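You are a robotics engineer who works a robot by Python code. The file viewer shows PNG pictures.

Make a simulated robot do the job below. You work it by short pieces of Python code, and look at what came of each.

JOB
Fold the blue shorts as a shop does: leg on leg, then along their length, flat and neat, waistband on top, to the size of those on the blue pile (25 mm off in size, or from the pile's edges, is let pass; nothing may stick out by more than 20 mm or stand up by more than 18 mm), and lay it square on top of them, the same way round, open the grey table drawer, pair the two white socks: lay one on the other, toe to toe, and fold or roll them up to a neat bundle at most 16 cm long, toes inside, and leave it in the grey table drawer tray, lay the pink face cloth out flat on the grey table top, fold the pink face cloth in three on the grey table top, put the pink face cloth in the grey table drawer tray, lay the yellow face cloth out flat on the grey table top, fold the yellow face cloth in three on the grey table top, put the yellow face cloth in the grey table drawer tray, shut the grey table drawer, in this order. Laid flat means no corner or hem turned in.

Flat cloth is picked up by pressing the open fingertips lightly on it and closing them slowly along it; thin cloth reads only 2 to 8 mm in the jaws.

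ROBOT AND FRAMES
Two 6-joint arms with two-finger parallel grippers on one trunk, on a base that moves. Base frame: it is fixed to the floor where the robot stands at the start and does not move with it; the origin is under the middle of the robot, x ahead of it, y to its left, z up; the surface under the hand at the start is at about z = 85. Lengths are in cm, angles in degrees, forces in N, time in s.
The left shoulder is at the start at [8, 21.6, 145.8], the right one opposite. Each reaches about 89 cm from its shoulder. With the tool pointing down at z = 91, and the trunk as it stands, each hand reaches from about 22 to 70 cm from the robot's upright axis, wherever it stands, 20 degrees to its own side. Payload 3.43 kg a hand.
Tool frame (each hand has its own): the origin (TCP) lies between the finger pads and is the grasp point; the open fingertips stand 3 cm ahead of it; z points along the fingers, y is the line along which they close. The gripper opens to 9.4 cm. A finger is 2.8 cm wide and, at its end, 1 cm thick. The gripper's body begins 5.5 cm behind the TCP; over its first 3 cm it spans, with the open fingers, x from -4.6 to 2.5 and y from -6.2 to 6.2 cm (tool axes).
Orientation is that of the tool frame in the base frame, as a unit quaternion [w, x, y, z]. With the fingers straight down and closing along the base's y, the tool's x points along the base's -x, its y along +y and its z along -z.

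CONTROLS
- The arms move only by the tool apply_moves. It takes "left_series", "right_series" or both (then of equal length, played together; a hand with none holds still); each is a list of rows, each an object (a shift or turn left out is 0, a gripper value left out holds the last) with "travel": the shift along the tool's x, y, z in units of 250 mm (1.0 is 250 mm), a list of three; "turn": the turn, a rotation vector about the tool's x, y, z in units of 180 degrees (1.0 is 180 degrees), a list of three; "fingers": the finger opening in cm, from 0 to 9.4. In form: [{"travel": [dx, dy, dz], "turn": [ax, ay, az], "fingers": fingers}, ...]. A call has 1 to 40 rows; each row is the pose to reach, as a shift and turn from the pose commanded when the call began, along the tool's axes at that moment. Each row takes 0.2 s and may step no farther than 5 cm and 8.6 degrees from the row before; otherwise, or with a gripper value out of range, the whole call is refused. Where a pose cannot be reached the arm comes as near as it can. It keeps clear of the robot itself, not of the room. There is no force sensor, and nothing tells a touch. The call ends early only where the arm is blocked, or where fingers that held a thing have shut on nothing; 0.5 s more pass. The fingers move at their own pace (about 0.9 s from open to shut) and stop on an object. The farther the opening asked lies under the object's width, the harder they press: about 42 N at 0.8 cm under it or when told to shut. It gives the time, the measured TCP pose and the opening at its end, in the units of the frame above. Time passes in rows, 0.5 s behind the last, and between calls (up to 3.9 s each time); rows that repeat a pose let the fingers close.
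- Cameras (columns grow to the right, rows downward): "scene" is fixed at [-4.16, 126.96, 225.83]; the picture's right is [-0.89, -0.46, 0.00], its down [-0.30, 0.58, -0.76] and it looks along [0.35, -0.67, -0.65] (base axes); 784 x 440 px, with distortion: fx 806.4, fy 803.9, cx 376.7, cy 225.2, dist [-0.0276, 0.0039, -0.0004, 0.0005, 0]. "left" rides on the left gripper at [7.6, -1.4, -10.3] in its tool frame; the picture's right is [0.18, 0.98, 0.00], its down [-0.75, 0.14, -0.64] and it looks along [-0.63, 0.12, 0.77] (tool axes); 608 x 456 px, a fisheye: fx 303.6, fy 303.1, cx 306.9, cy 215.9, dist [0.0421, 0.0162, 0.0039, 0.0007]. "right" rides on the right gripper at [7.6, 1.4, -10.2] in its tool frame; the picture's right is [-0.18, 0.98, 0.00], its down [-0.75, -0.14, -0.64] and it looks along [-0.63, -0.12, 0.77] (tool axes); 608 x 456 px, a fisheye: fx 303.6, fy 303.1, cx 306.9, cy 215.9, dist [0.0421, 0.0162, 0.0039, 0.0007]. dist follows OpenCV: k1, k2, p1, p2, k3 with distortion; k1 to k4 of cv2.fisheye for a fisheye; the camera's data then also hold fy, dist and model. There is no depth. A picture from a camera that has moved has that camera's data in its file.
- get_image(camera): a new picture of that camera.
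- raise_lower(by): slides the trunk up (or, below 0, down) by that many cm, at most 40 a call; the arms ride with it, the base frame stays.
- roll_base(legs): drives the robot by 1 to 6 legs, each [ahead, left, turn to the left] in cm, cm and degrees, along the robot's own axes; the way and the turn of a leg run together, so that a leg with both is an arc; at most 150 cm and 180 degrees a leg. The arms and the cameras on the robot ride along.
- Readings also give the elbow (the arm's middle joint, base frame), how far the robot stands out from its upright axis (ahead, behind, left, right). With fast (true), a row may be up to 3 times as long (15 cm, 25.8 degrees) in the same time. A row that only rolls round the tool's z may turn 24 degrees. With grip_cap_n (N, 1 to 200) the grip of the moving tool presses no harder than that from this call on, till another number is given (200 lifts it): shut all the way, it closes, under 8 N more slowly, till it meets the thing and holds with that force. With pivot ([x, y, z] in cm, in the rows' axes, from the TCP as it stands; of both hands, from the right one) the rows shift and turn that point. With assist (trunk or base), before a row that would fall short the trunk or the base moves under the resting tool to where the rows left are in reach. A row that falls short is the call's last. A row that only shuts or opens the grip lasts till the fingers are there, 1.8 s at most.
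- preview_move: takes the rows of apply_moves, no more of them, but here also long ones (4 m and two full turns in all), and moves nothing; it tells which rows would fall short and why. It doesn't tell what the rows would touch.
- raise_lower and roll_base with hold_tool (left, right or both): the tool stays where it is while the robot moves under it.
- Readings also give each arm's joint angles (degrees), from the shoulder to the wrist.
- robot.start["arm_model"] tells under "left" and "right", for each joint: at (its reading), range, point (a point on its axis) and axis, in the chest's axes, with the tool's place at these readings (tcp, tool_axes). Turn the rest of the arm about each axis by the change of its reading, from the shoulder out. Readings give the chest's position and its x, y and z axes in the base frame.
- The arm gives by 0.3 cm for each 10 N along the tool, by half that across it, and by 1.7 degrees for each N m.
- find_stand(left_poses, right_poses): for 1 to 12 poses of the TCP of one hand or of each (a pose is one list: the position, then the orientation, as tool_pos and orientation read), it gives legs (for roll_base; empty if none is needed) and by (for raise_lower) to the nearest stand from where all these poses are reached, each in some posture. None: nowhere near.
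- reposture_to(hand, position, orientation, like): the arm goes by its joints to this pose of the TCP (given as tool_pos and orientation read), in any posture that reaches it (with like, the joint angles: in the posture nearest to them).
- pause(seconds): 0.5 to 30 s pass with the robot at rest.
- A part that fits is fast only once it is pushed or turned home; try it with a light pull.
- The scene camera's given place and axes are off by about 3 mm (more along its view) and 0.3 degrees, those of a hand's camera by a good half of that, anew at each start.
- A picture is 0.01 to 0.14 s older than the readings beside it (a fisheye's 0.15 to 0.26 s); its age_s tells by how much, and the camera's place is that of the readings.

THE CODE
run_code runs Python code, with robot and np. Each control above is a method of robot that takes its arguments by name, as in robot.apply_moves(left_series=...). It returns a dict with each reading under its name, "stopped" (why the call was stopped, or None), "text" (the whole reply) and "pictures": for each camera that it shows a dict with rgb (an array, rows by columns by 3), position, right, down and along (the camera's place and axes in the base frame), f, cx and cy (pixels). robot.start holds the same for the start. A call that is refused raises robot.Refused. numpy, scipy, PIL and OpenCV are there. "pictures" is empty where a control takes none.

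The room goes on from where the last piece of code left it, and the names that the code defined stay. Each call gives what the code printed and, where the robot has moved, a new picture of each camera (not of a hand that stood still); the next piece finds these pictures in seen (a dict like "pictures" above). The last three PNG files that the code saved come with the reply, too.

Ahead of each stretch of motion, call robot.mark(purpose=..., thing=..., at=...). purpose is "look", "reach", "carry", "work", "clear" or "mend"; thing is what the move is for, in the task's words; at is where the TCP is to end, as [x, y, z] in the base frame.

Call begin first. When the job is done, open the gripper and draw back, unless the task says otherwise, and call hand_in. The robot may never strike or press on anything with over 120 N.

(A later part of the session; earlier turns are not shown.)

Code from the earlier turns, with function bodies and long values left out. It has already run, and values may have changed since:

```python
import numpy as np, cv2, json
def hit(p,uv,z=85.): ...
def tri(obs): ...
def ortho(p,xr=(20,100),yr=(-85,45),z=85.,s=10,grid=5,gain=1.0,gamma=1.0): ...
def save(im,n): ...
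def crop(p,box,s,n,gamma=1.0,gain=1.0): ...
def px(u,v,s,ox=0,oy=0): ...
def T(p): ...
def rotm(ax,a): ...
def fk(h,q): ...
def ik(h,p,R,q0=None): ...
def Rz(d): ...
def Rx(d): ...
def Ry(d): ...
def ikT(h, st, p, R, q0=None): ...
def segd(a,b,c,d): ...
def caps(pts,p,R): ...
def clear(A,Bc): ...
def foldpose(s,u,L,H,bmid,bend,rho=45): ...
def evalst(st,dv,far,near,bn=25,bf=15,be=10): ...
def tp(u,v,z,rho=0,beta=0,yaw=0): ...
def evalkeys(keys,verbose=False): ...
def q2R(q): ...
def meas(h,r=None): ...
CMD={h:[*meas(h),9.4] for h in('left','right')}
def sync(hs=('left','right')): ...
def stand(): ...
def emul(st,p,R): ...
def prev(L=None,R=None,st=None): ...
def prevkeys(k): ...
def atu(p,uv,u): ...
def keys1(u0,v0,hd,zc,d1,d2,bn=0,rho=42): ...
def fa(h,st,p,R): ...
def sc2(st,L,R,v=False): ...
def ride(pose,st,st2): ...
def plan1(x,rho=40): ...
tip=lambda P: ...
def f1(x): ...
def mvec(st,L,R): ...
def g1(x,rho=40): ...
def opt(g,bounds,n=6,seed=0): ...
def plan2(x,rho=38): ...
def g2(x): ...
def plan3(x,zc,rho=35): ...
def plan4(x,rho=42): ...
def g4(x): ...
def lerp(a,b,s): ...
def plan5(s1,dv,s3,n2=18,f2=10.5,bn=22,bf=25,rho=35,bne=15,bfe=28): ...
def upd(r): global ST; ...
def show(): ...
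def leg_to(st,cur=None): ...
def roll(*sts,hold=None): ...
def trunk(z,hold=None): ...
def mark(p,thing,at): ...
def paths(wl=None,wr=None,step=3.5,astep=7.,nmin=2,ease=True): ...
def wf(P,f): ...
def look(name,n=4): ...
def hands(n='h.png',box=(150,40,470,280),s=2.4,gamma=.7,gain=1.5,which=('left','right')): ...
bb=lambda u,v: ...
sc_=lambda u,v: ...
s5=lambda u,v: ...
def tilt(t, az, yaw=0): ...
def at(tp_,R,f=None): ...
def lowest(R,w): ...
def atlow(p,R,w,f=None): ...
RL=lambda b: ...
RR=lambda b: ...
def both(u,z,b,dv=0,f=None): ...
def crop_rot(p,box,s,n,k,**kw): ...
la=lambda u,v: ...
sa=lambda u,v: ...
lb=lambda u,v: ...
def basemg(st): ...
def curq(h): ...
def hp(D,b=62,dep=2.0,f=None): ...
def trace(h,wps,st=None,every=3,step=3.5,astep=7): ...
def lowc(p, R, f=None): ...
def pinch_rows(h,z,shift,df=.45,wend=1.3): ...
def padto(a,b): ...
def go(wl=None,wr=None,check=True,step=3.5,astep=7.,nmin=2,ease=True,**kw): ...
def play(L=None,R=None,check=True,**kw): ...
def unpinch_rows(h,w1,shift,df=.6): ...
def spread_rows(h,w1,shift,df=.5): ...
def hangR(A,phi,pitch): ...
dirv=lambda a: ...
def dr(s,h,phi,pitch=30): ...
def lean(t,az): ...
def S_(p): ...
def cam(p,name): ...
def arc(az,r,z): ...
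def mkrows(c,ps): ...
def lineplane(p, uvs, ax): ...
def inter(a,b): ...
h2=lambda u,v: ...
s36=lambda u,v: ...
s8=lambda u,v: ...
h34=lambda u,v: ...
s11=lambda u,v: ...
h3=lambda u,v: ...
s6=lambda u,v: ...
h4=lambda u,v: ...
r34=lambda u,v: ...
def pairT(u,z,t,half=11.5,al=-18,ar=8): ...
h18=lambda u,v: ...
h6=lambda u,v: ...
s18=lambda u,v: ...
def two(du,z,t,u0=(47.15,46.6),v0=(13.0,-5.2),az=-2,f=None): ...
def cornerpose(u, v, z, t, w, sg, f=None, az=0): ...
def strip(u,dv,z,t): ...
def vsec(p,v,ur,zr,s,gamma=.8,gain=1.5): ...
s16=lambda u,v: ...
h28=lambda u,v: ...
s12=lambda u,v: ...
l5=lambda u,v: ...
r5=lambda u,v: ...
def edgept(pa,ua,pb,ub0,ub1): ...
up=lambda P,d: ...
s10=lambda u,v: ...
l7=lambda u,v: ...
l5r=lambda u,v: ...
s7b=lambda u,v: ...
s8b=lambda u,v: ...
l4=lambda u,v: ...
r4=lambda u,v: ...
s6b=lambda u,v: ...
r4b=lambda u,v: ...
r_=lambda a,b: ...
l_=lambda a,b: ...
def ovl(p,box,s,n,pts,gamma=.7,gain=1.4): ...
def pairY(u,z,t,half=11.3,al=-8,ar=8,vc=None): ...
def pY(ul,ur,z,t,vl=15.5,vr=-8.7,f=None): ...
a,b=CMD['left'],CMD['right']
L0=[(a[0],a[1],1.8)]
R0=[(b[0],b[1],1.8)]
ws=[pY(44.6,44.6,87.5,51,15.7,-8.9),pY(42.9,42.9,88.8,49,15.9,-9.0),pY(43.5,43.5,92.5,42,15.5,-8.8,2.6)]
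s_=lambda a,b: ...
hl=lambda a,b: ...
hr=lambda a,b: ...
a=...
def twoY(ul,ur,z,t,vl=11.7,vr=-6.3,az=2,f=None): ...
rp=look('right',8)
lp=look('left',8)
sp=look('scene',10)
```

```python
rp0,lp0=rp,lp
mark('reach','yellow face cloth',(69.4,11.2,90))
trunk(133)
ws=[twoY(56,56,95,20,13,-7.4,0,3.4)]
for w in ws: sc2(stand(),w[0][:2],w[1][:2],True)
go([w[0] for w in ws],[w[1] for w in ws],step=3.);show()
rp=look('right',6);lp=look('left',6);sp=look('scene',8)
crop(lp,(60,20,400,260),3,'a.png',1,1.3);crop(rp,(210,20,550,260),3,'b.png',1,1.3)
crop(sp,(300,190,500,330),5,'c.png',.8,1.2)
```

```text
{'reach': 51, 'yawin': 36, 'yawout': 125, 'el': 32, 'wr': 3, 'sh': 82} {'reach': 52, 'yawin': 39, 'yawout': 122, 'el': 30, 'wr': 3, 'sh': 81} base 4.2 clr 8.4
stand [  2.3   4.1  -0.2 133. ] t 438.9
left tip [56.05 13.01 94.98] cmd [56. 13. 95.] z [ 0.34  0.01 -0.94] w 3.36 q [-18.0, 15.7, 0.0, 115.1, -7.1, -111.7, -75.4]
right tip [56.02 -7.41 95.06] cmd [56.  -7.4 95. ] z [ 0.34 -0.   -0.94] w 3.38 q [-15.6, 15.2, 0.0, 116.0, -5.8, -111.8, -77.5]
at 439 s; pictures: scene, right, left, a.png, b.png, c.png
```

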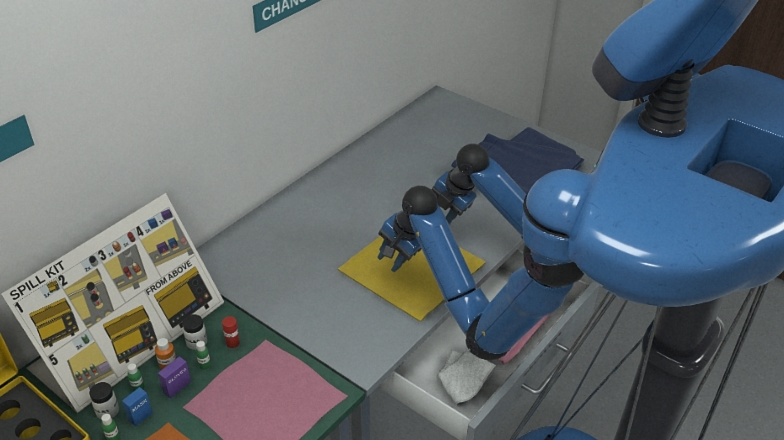

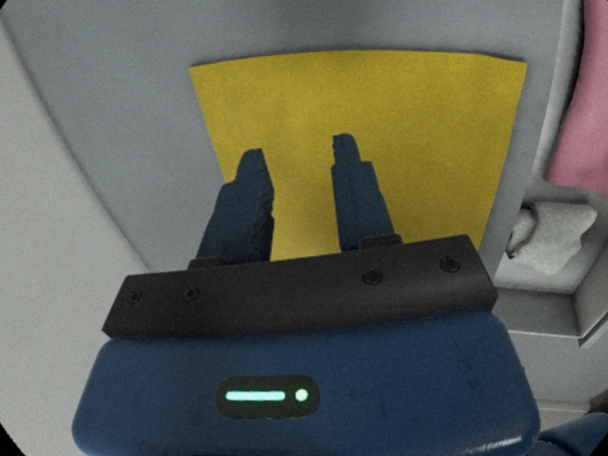

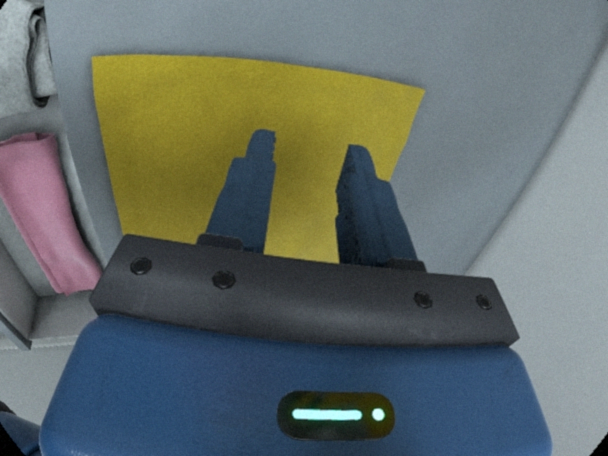

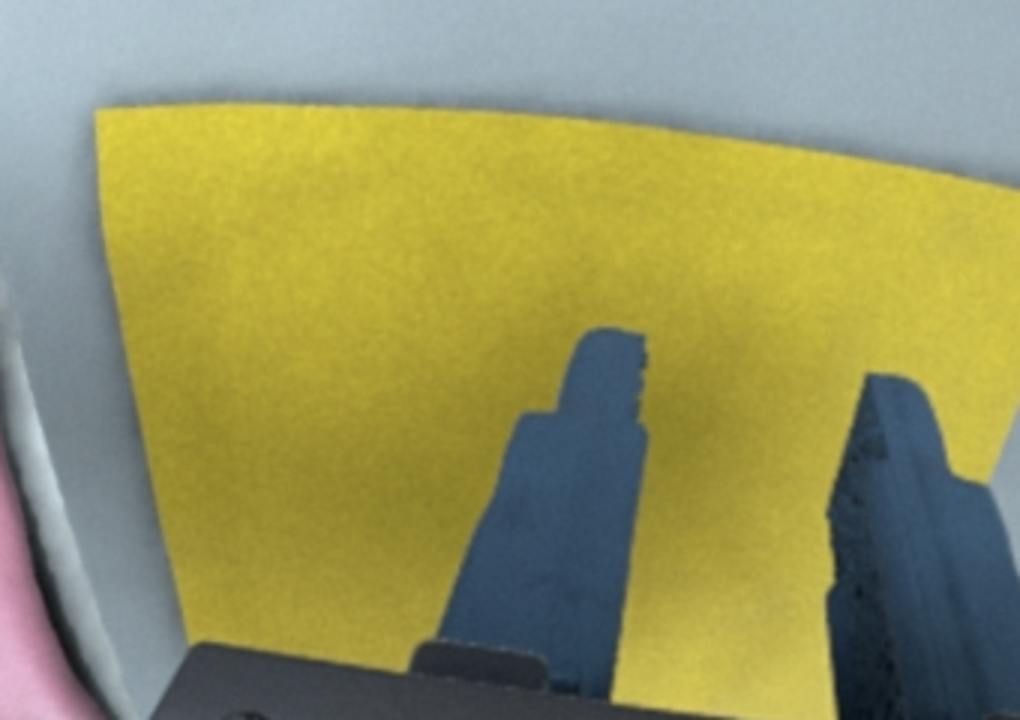

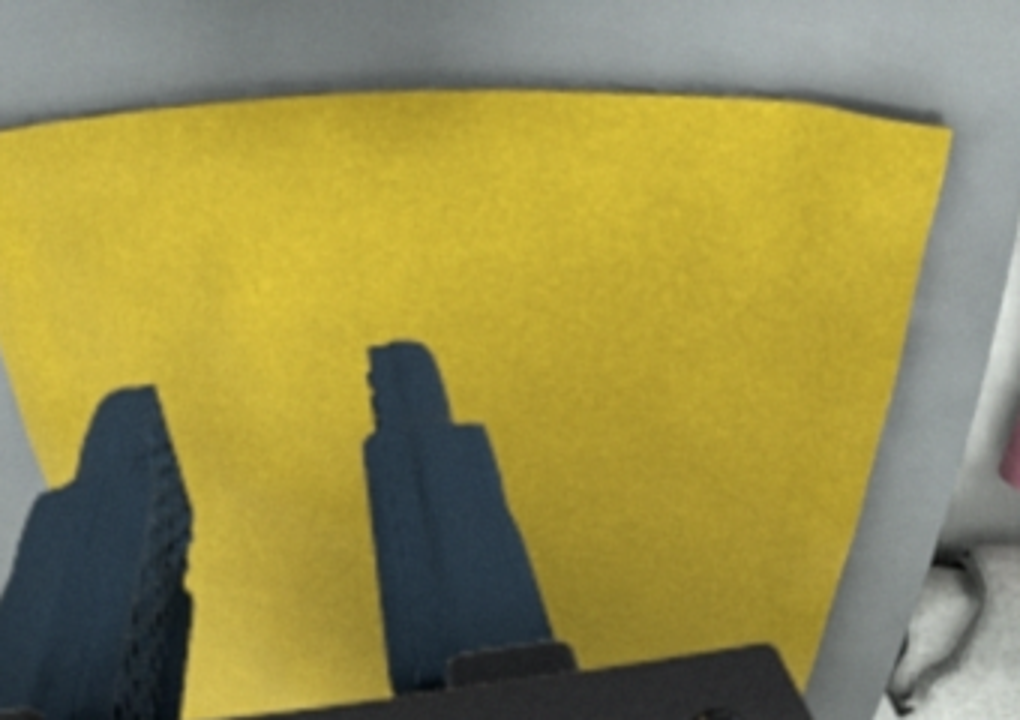

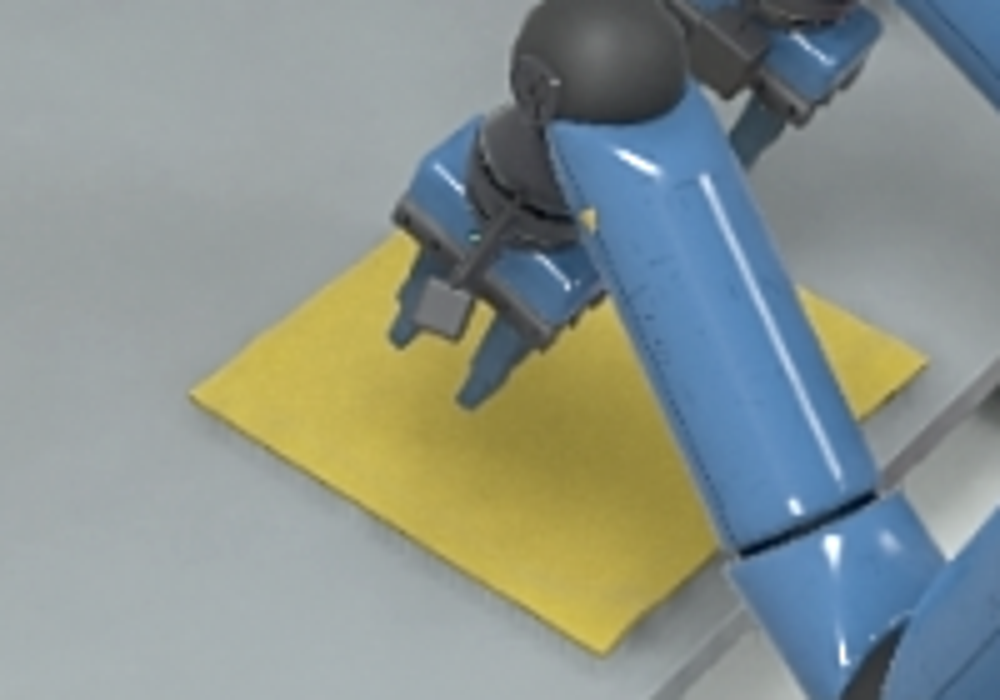

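```python
print('NR',tri([(rp0,px(705,322,8,290,50)),(rp,px(951,130,3,210,20))]))
print('NR',tri([(sp,px(929,358,5,300,190)),(rp,px(951,130,3,210,20))]))
print('NL',tri([(lp0,px(226,322,8,210,60)),(lp,px(96,110,3,60,20))]))
print('FR',tri([(rp0,hr(805,130)),(rp,(189.7,67.7))]))
for a in [(235,380),(252,470),(266,560),(268,650),(258,740),(250,830)]:
    print('hem',edgept(lp0,px(*a,8,210,60),lp,px(97,130,3,60,20),px(135,420,3,60,20)))
save(np.hstack([ortho(lp,(38,76),(-15,22),85.45,18),ortho(rp,(38,76),(-15,22),85.45,18)]),'a.png')
```

```text
NR (array([ 43.63, -10.23,  85.28]), [array([0.1, 1.1]), array([-0.2, -1.1])])
NR (array([ 43.42, -10.35,  85.44]), [array([-1.2,  0.1]), array([ 3.7, -2. ])])
NL (array([43.99, 16.45, 85.22]), [array([-0. ,  0.9]), array([ 0.3, -0.9])])
FR (array([ 69.97, -11.85,  85.45]), [array([0., 0.]), array([-0.1, -0.1])])
hem (array([43.99, 16.  , 85.34]), np.float64(0.91), np.float64(0.0))
hem (array([44.04, 15.2 , 85.46]), np.float64(0.81), np.float64(0.125))
hem (array([44.07, 14.39, 85.57]), np.float64(0.62), np.float64(0.25))
hem (array([44.06, 13.5 , 85.56]), np.float64(0.0), np.float64(0.375))
hem (array([43.99, 12.54, 85.41]), np.float64(0.63), np.float64(0.5))
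hem (array([43.93, 11.4 , 85.24]), np.float64(0.81), np.float64(0.65))
at 439 s; pictures: a.png
```

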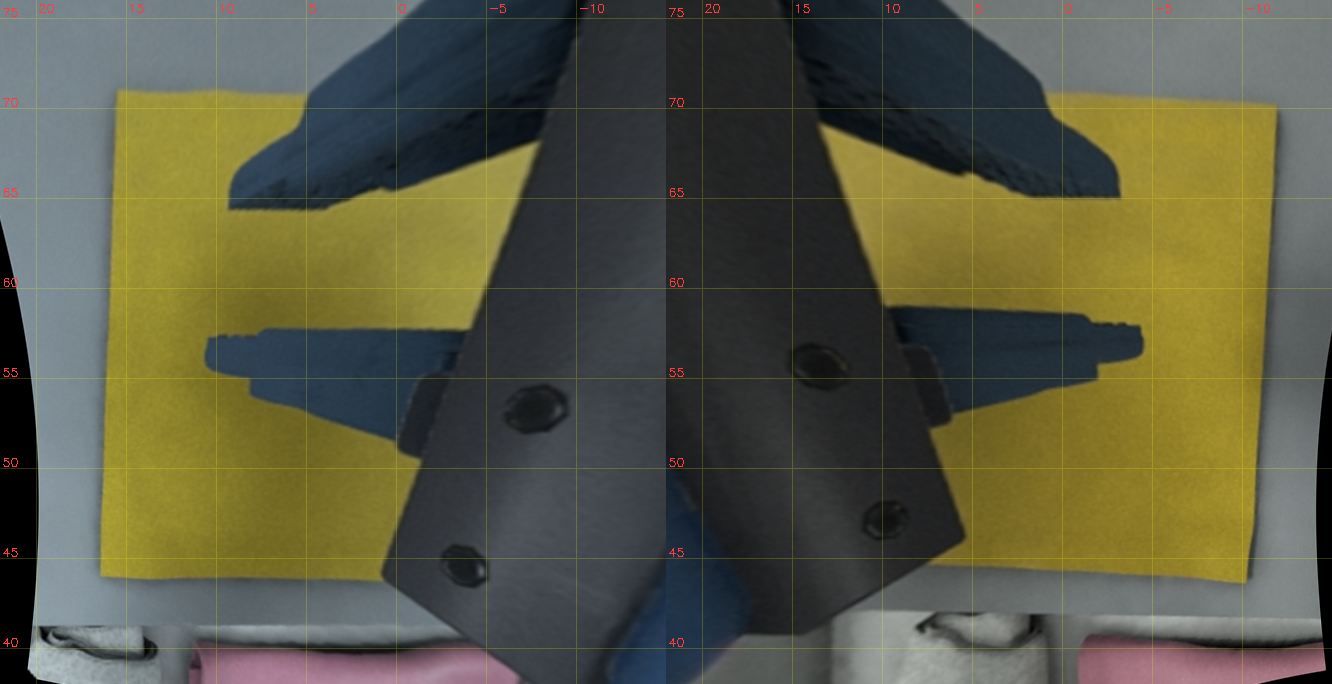

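```python
ws=[twoY(66.5,66.0,91.5,2,11.6,-7.2,-2,4.0),twoY(69.6,69.05,87.5,-5,11.1,-7.2,-2,4.0),twoY(69.65,69.1,85.0,-5,11.1,-7.2,-2,4.0)]
for w in ws: sc2(stand(),w[0][:2],w[1][:2],True)
mark('reach','yellow face cloth',tip(ws[-1][0]))
go([w[0] for w in ws],[w[1] for w in ws],step=2.4);show()
hands('h.png',(150,40,470,280),2.4,.8,1.4)
```

```text
{'reach': 17, 'yawin': 40, 'yawout': 121, 'el': 77, 'wr': 7, 'sh': 106} {'reach': 19, 'yawin': 43, 'yawout': 118, 'el': 73, 'wr': 5, 'sh': 104} base 4.2 clr 6.8
{'reach': 3, 'yawin': 41, 'yawout': 120, 'el': 110, 'wr': 19, 'sh': 119} {'reach': 6, 'yawin': 44, 'yawout': 117, 'el': 101, 'wr': 16, 'sh': 115} base 4.2 clr 6.3
{'reach': 1, 'yawin': 41, 'yawout': 120, 'el': 118, 'wr': 26, 'sh': 121} {'reach': 4, 'yawin': 44, 'yawout': 117, 'el': 108, 'wr': 21, 'sh': 116} base 4.2 clr 6.3
stand [  2.3   4.1  -0.2 133. ] t 441.3
left tip [69.57 11.21 85.3 ] cmd [69.65 11.1  85.  ] z [-0.09  0.01 -1.  ] w 4.02 q [-12.8, 55.9, 0.0, 27.8, 0.6, -88.7, -78.8]
right tip [69.02 -7.29 85.27] cmd [69.1 -7.2 85. ] z [-0.08  0.   -1.  ] w 4.08 q [-10.0, 50.9, 0.0, 37.9, 0.9, -93.6, -78.0]
at 441 s; pictures: scene, right, left, h.png
```

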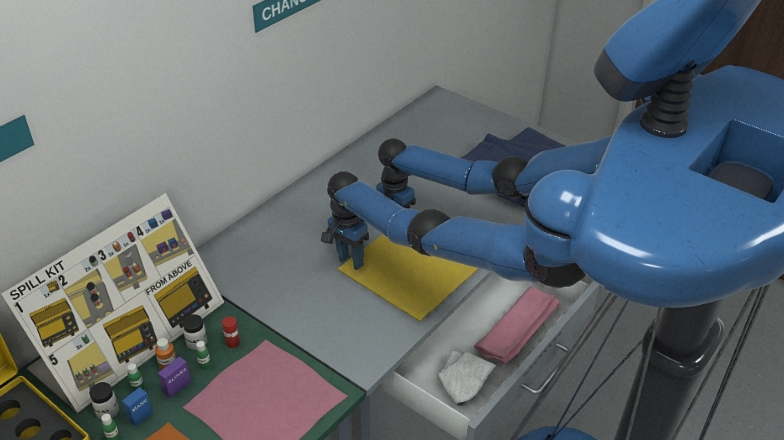

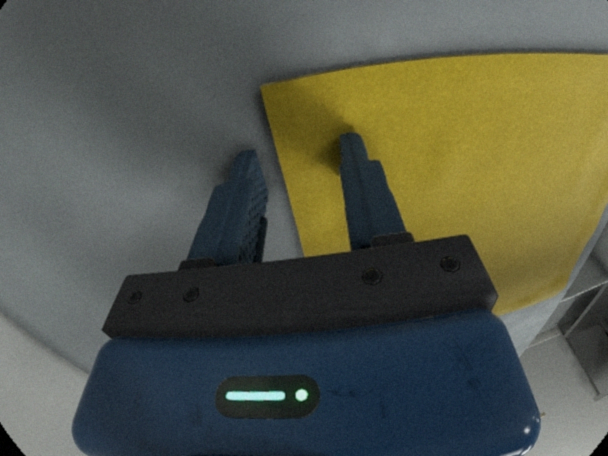

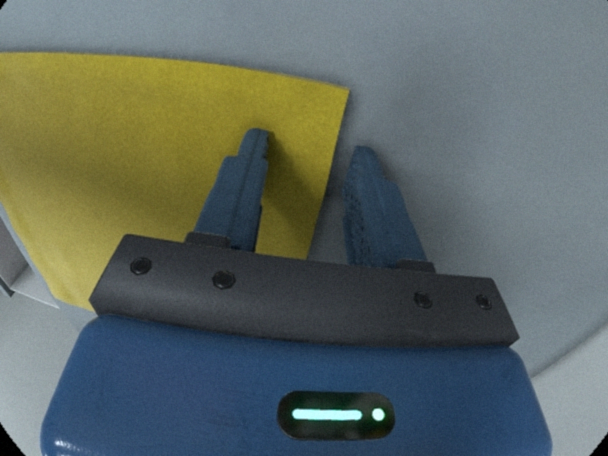

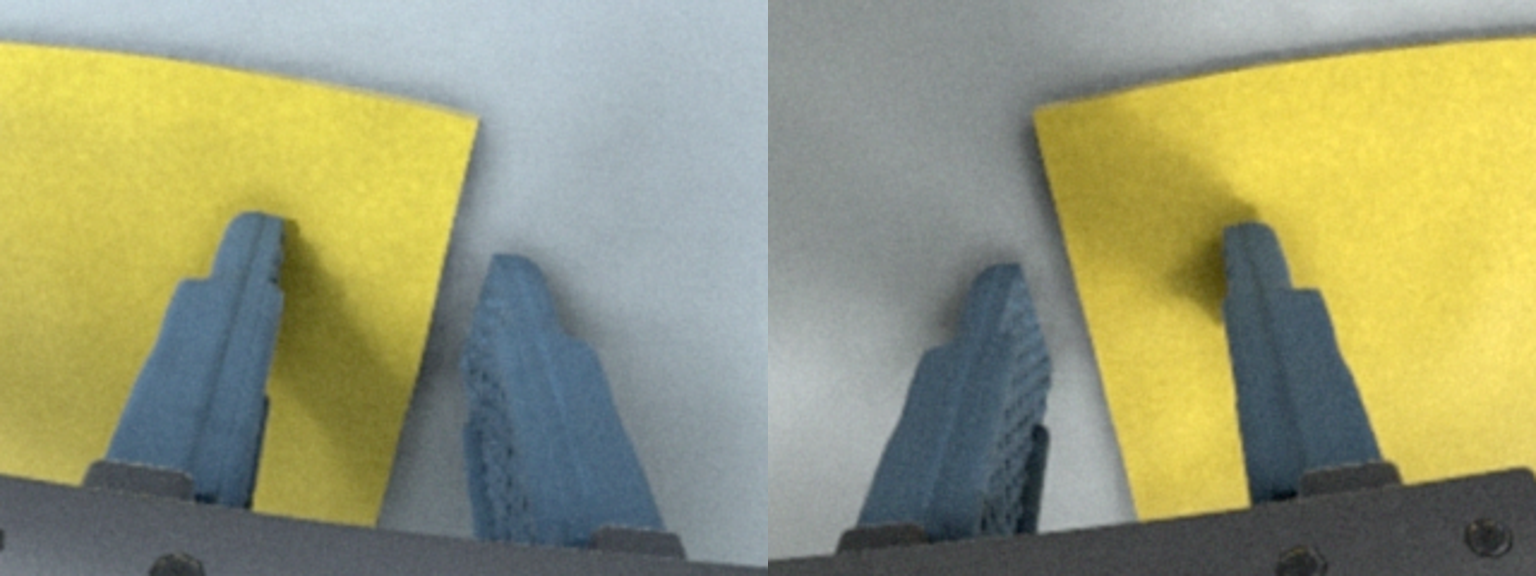

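```python
sh=(-.8,.03,0)
L=pinch_rows('left',None,sh,df=.4,wend=1.3);R=pinch_rows('right',None,sh,df=.4,wend=1.3)
mark('work','yellow face cloth',tip(L[-1]));play(L,R);show()
U0=(tip(CMD['left']),tip(CMD['right']))
def arcY(du,z,t,az=-2.2,f=None,dv=0):
    d=np.array([np.cos(np.radians(az)),np.sin(np.radians(az))])*du
    return [at((U0[i][0]+d[0],U0[i][1]+d[1]+(dv if i==0 else -dv),z),tilt(t,-2,(-90,90)[i]),f) for i in(0,1)]
w=arcY(-.4,87.6,-3);go([w[0]],[w[1]],step=1.4);show()
hands('h.png',(150,40,470,280),2.4,.8,1.4)
```

```text
stand [  2.3   4.1  -0.2 133. ] t 443.7
left tip [68.37 11.17 85.34] cmd [68.25 11.15 85.  ] z [-0.08  0.   -1.  ] w 0.7 q [-13.1, 50.0, 0.0, 39.8, 0.8, -94.5, -78.7]
right tip [67.78 -7.21 85.32] cmd [67.7  -7.15 85.  ] z [-0.08  0.   -1.  ] w 0.7 q [-10.2, 46.7, 0.0, 46.2, 1.0, -97.6, -78.0]
stand [  2.3   4.1  -0.2 133. ] t 445.1
left tip [67.79 11.23 87.54] cmd [67.85 11.17 87.6 ] z [-0.06  0.01 -1.  ] w 0.56 q [-13.3, 46.1, 0.0, 51.5, 0.4, -100.7, -78.4]
right tip [67.25 -7.17 87.65] cmd [67.3  -7.13 87.6 ] z [-0.06 -0.   -1.  ] w 0.4 q [-10.5, 43.6, 0.0, 56.4, 0.6, -103.1, -77.7]
at 445 s; pictures: scene, right, left, h.png
```

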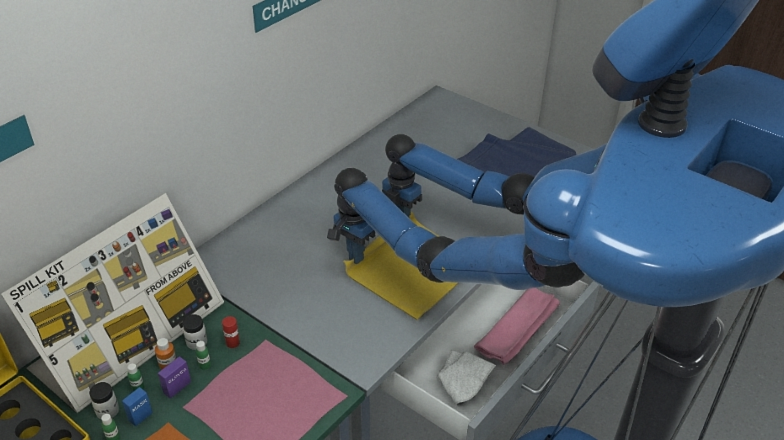

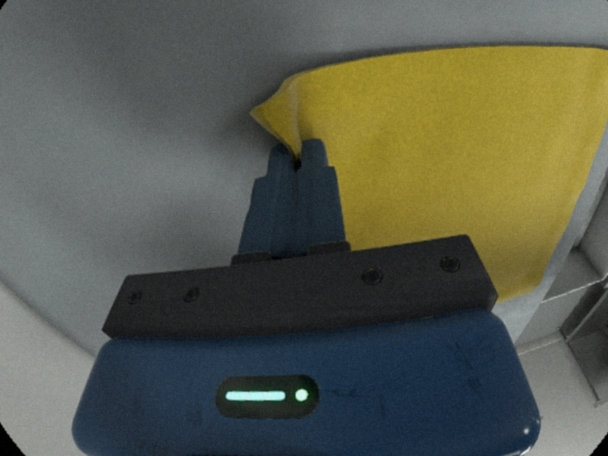

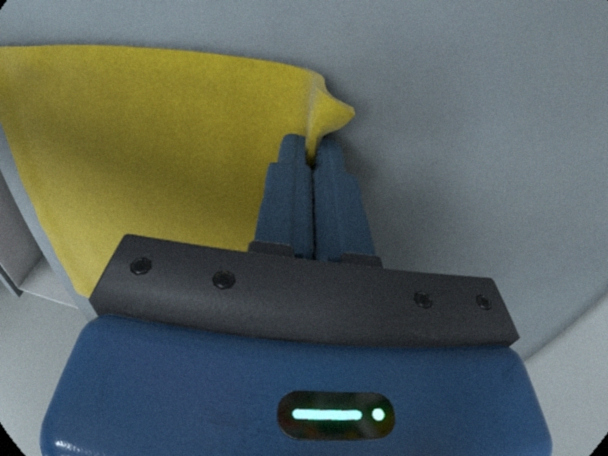

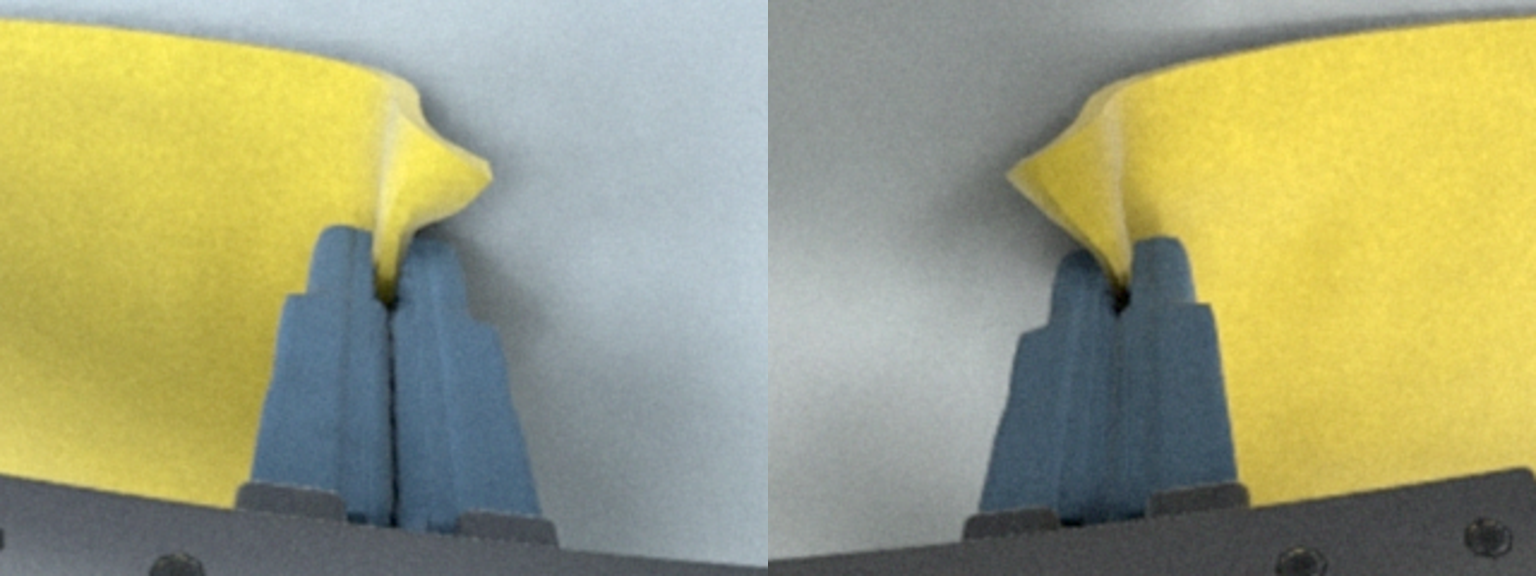

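```python
ws=[arcY(-2.8,90.6,3),arcY(-6.4,91.6,10),arcY(-9.9,90.2,15),arcY(-11.8,87.2,17)]
mark('work','yellow face cloth',tip(ws[-1][0]))
go([w[0] for w in ws],[w[1] for w in ws],step=1.8);show()
rp=look('right',4);lp=look('left',4);sp=look('scene',6)
hands('h.png',(130,20,490,280),2.1,.8,1.4)
save(np.hstack([ortho(lp,(38,76),(-15,22),85.7,18,gain=1.4),ortho(rp,(38,76),(-15,22),85.7,18,gain=1.4)]),'a.png')
crop(sp,(320,220,480,330),6,'c.png',.8,1.2)
```

```text
stand [  2.3   4.1  -0.2 133. ] t 447.8
left tip [56.4  11.62 87.24] cmd [56.46 11.61 87.2 ] z [ 0.29 -0.   -0.96] w 0.56 q [-18.8, 13.0, 0.0, 104.1, -5.4, -101.0, -74.6]
right tip [55.83 -6.74 87.24] cmd [55.91 -6.69 87.2 ] z [ 0.29 -0.01 -0.96] w 0.4 q [-16.3, 11.4, 0.0, 106.3, -5.2, -101.3, -73.7]
at 448 s; pictures: scene, right, left, h.png, a.png, c.png
```

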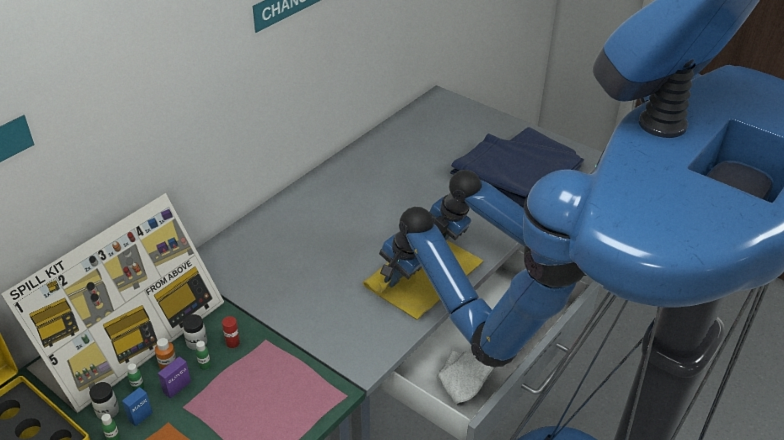

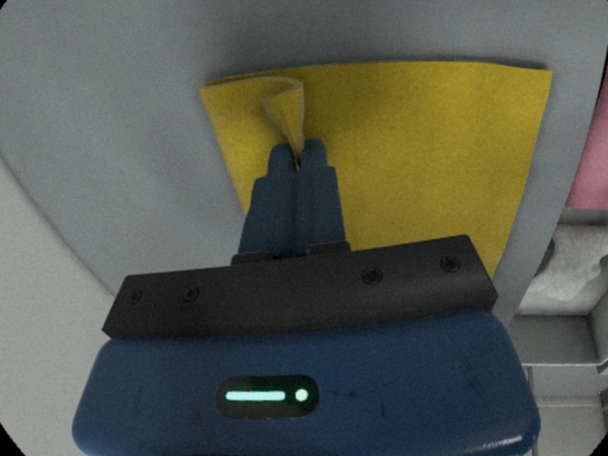

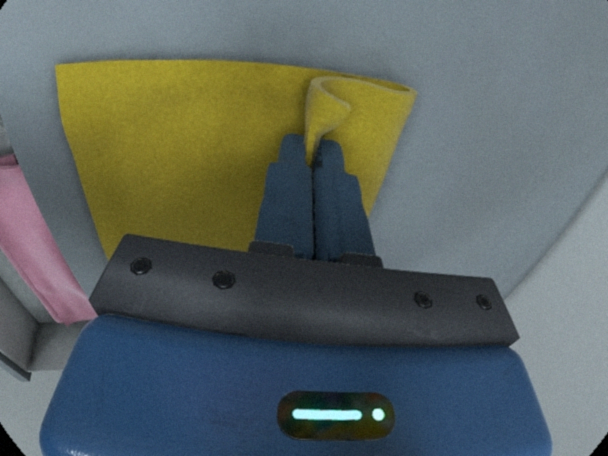

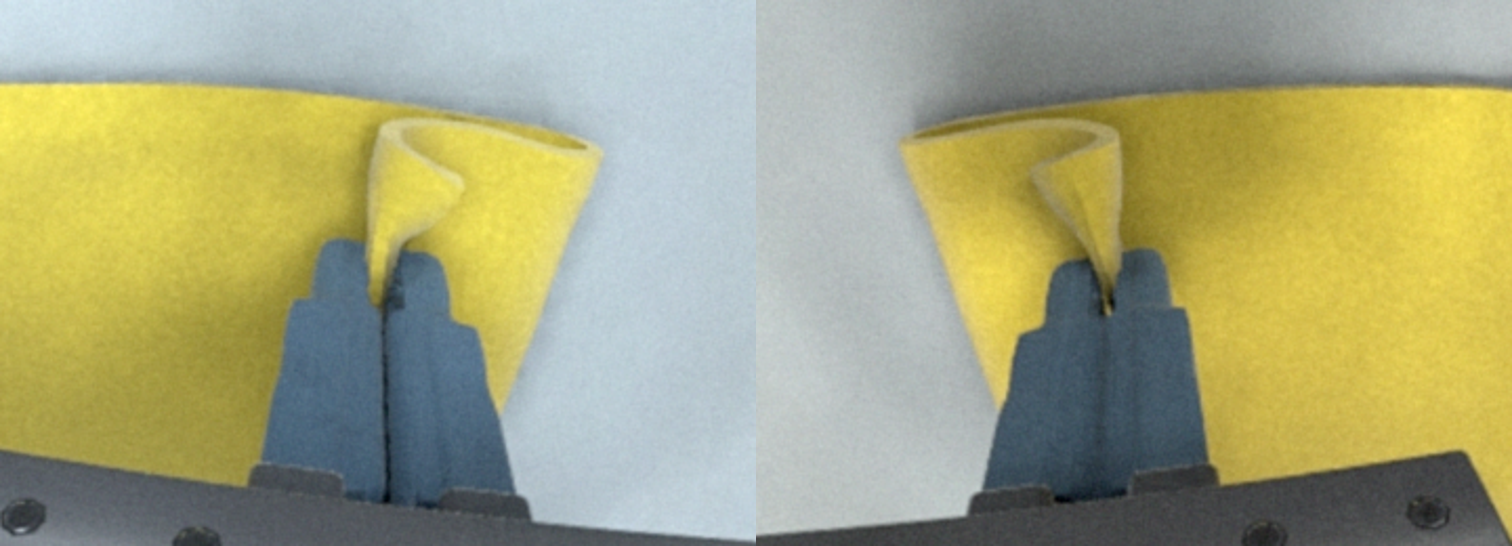

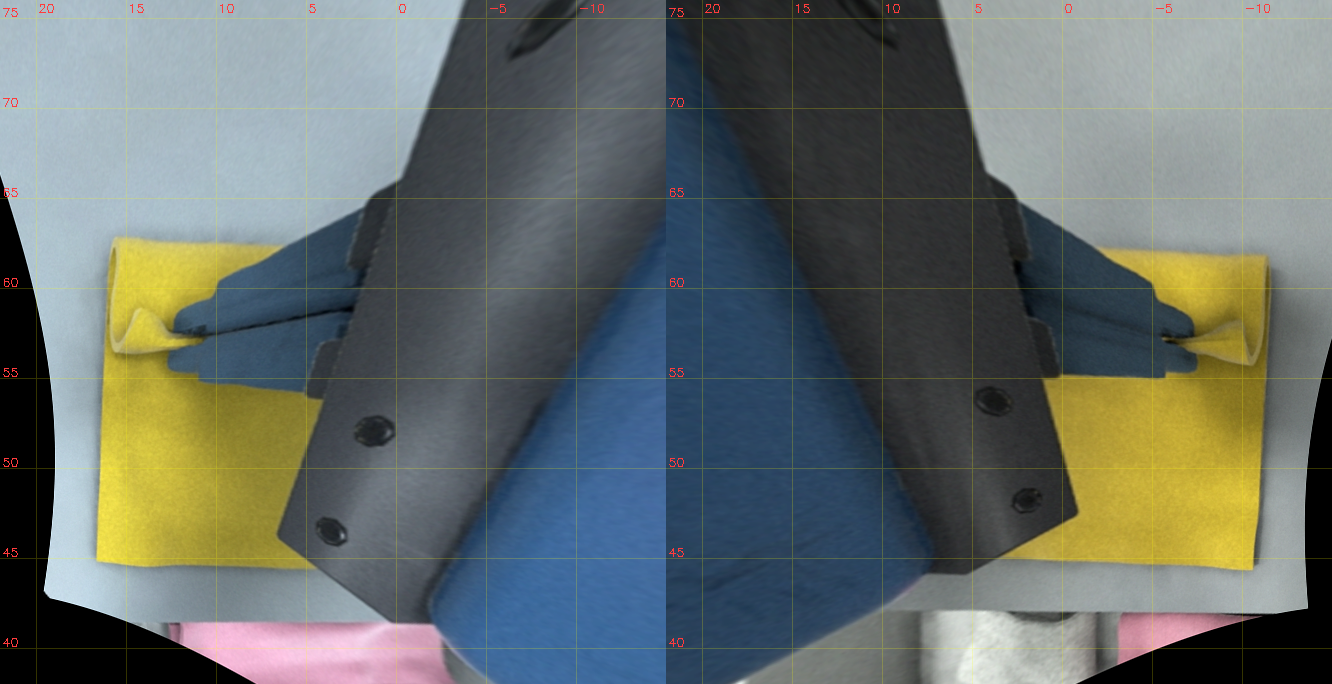

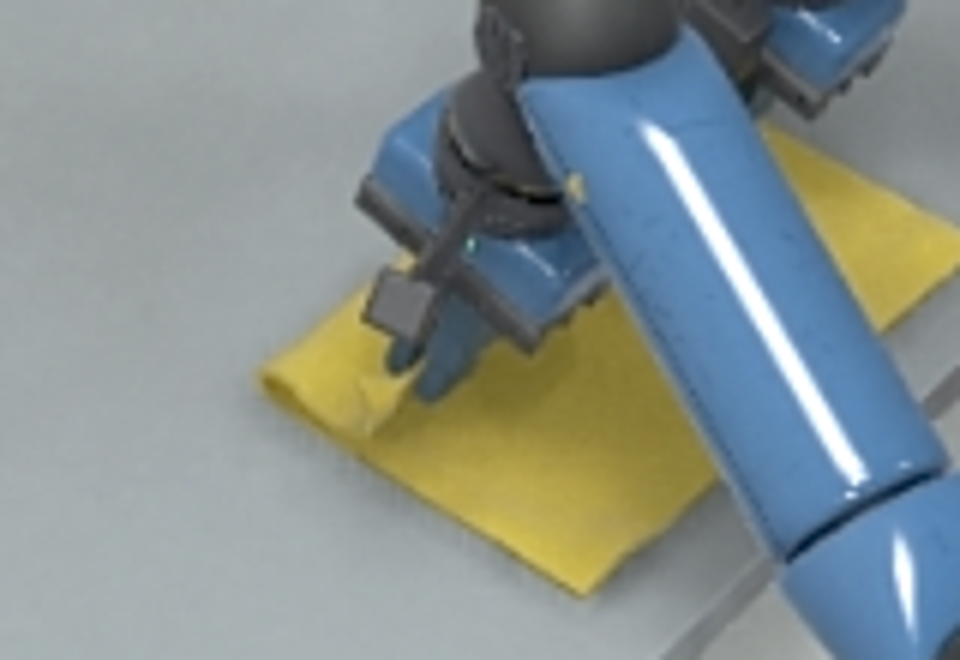

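```python
L=unpinch_rows('left',3.7,(-1,.03,.15),df=.8);R=unpinch_rows('right',3.7,(-.9,.03,.15),df=.8)
mark('clear','yellow face cloth',(54.5,11.7,90));play(L,R);show()
hands('h.png',(130,20,490,280),2.1,.8,1.4)
```

```text
stand [  2.3   4.1  -0.2 133. ] t 449.2
left tip [54.88 11.72 87.45] cmd [54.89 11.65 87.44] z [ 0.29 -0.01 -0.96] w 3.66 q [-19.4, 11.0, 0.0, 107.3, -5.5, -102.2, -74.3]
right tip [54.37 -6.67 87.51] cmd [54.42 -6.65 87.45] z [ 0.29 -0.01 -0.96] w 3.7 q [-17.2, 9.5, 0.0, 109.4, -5.7, -102.6, -73.1]
at 449 s; pictures: scene, right, left, h.png
```

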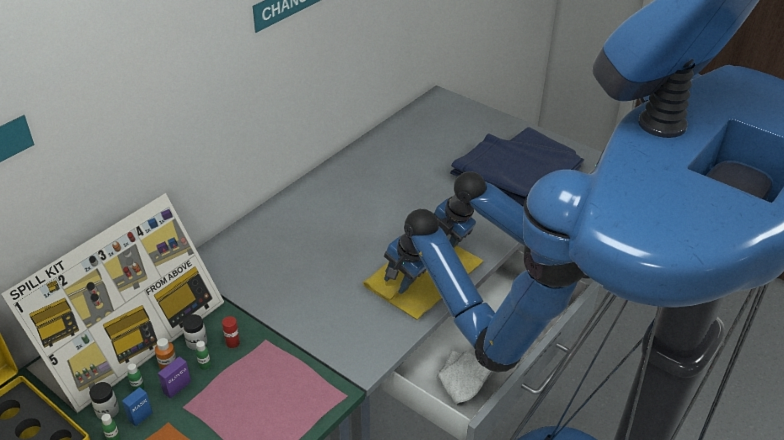

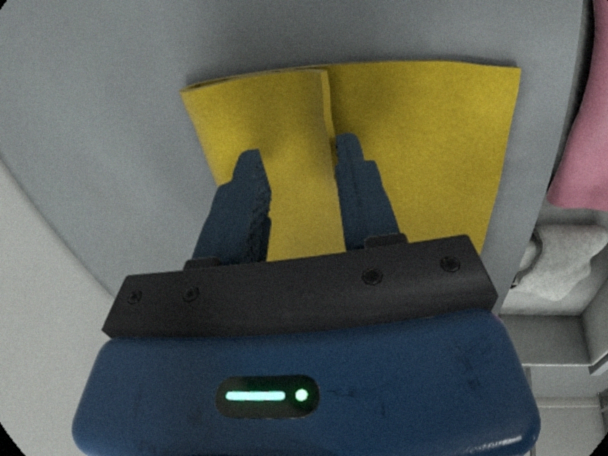

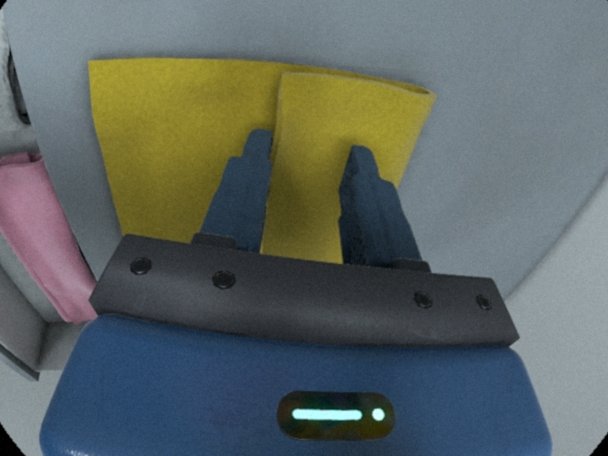

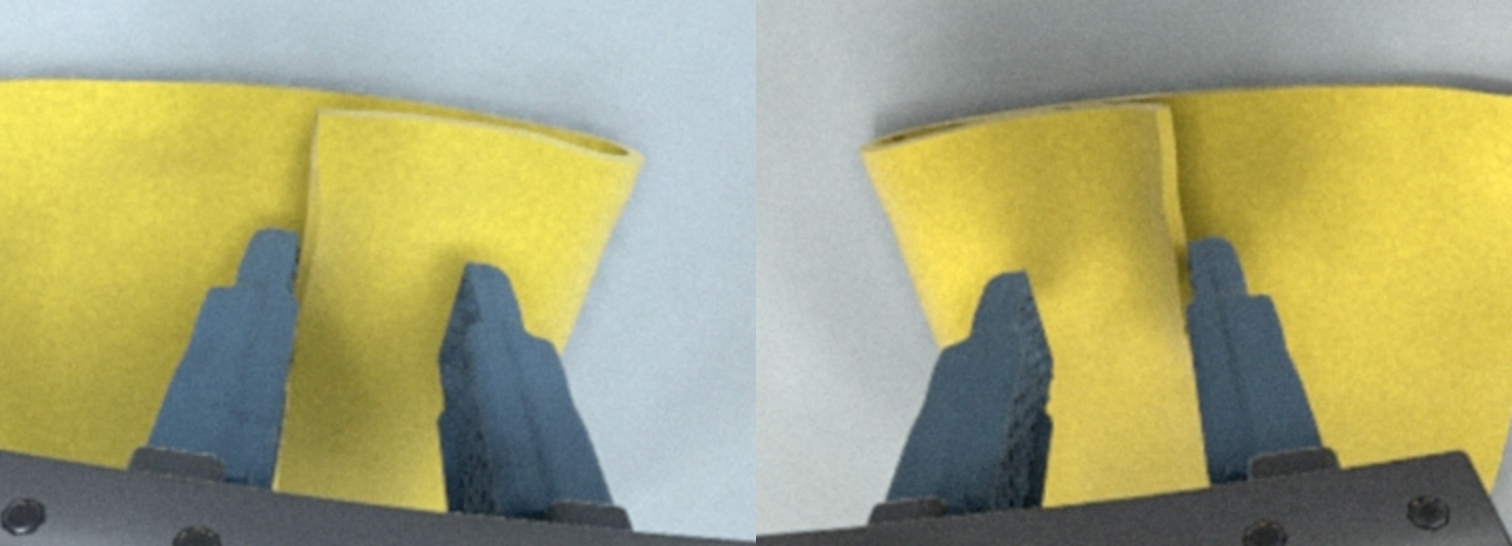

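```python
mark('reach','yellow face cloth',(45.4,12,92));trunk(138);show()
rp=look('right',4);lp=look('left',4);sp=look('scene',6)
save(np.hstack([ortho(lp,(38,68),(-15,22),85.6,20,gain=1.4),ortho(rp,(38,68),(-15,22),85.6,20,gain=1.4)]),'a.png')
crop(sp,(340,220,500,330),6,'c.png',.8,1.2)
```

```text
stand [  2.3   4.1  -0.2 138. ] t 450.4
left tip [54.88 11.71 92.36] cmd [54.88 11.71 92.36] z [ 0.29 -0.   -0.96] w 3.66 q [-19.4, 11.0, 0.0, 107.3, -5.5, -102.2, -74.2]
right tip [54.43 -6.66 92.47] cmd [54.43 -6.66 92.47] z [ 0.29 -0.01 -0.96] w 3.7 q [-17.1, 9.6, 0.0, 109.3, -5.7, -102.7, -73.2]
at 450 s; pictures: scene, right, left, a.png, c.png
```

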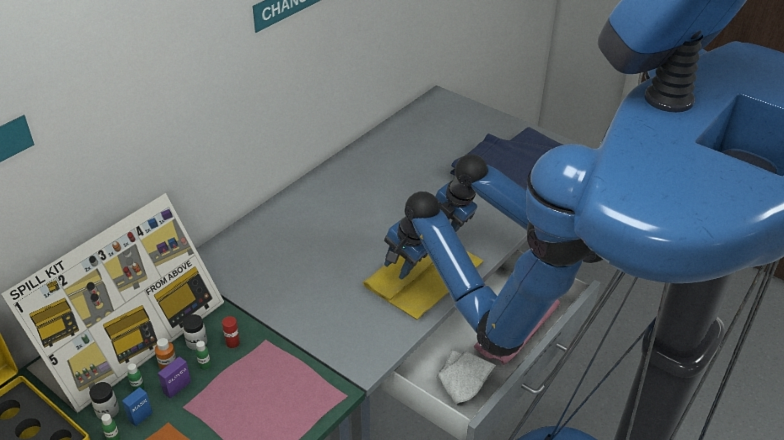

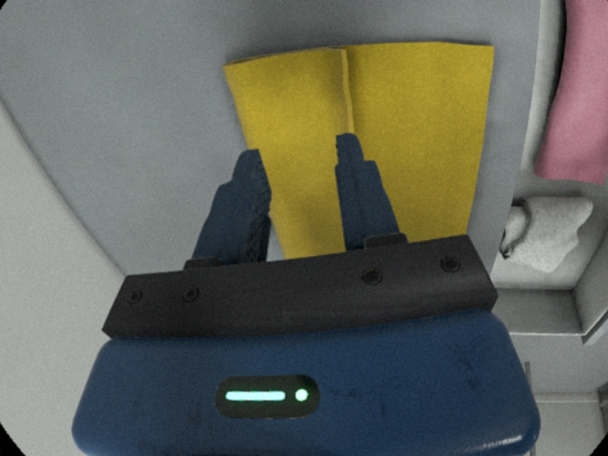

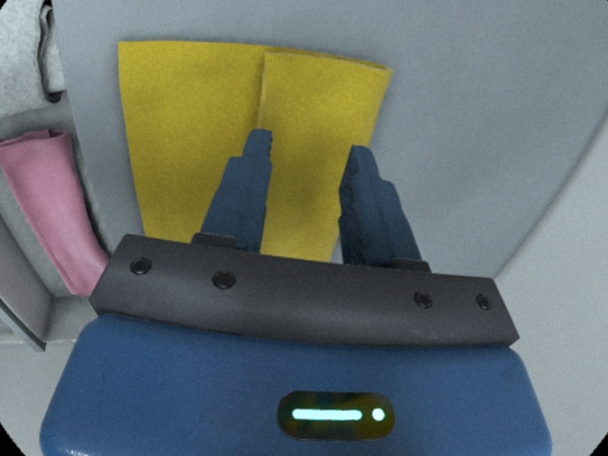

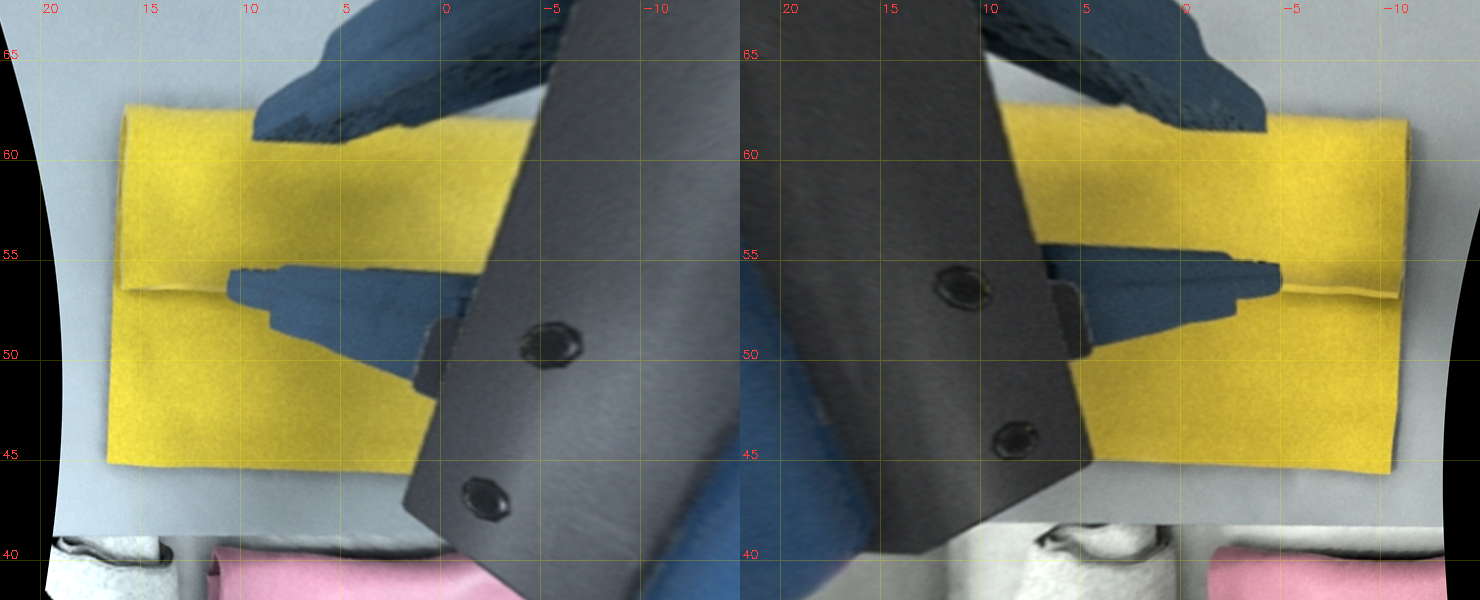

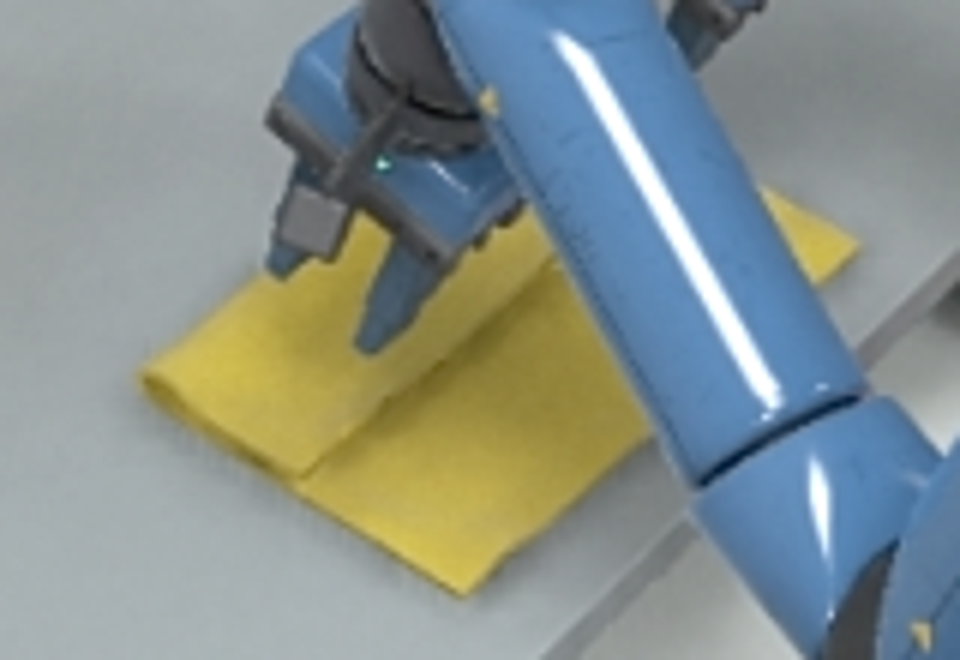

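```python
ws=[twoY(47.6,47.2,89.8,9,12.0,-6.1,-2,4.0),twoY(45.55,45.15,86.8,5,12.1,-6.0,-2,4.0),twoY(45.5,45.1,85.0,5,12.1,-6.0,-2,4.0)]
for w in ws: sc2(stand(),w[0][:2],w[1][:2],True)
mark('reach','yellow face cloth',tip(ws[-1][0]))
go([w[0] for w in ws],[w[1] for w in ws],step=2.2);show()
hands('h.png',(150,40,470,280),2.4,.8,1.4)
```

```text
{'reach': 49, 'yawin': 32, 'yawout': 129, 'el': 34, 'wr': 7, 'sh': 70} {'reach': 50, 'yawin': 35, 'yawout': 126, 'el': 33, 'wr': 6, 'sh': 68} base 4.2 clr 6.1
{'reach': 46, 'yawin': 32, 'yawout': 129, 'el': 37, 'wr': 8, 'sh': 68} {'reach': 48, 'yawin': 34, 'yawout': 127, 'el': 36, 'wr': 8, 'sh': 67} base 4.2 clr 6.1
{'reach': 44, 'yawin': 32, 'yawout': 129, 'el': 40, 'wr': 11, 'sh': 67} {'reach': 45, 'yawin': 34, 'yawout': 127, 'el': 38, 'wr': 11, 'sh': 66} base 4.2 clr 6.1
stand [  2.3   4.1  -0.2 138. ] t 452.6
left tip [45.51 12.11 85.28] cmd [45.5 12.1 85. ] z [ 0.09 -0.01 -1.  ] w 3.96 q [-21.2, 1.5, 0.0, 107.5, -1.5, -104.3, -70.8]
right tip [45.08 -5.97 85.26] cmd [45.1 -6.  85. ] z [ 0.09 -0.   -1.  ] w 3.96 q [-19.9, 0.5, 0.0, 108.6, -1.9, -104.4, -68.8]
at 453 s; pictures: scene, right, left, h.png
```

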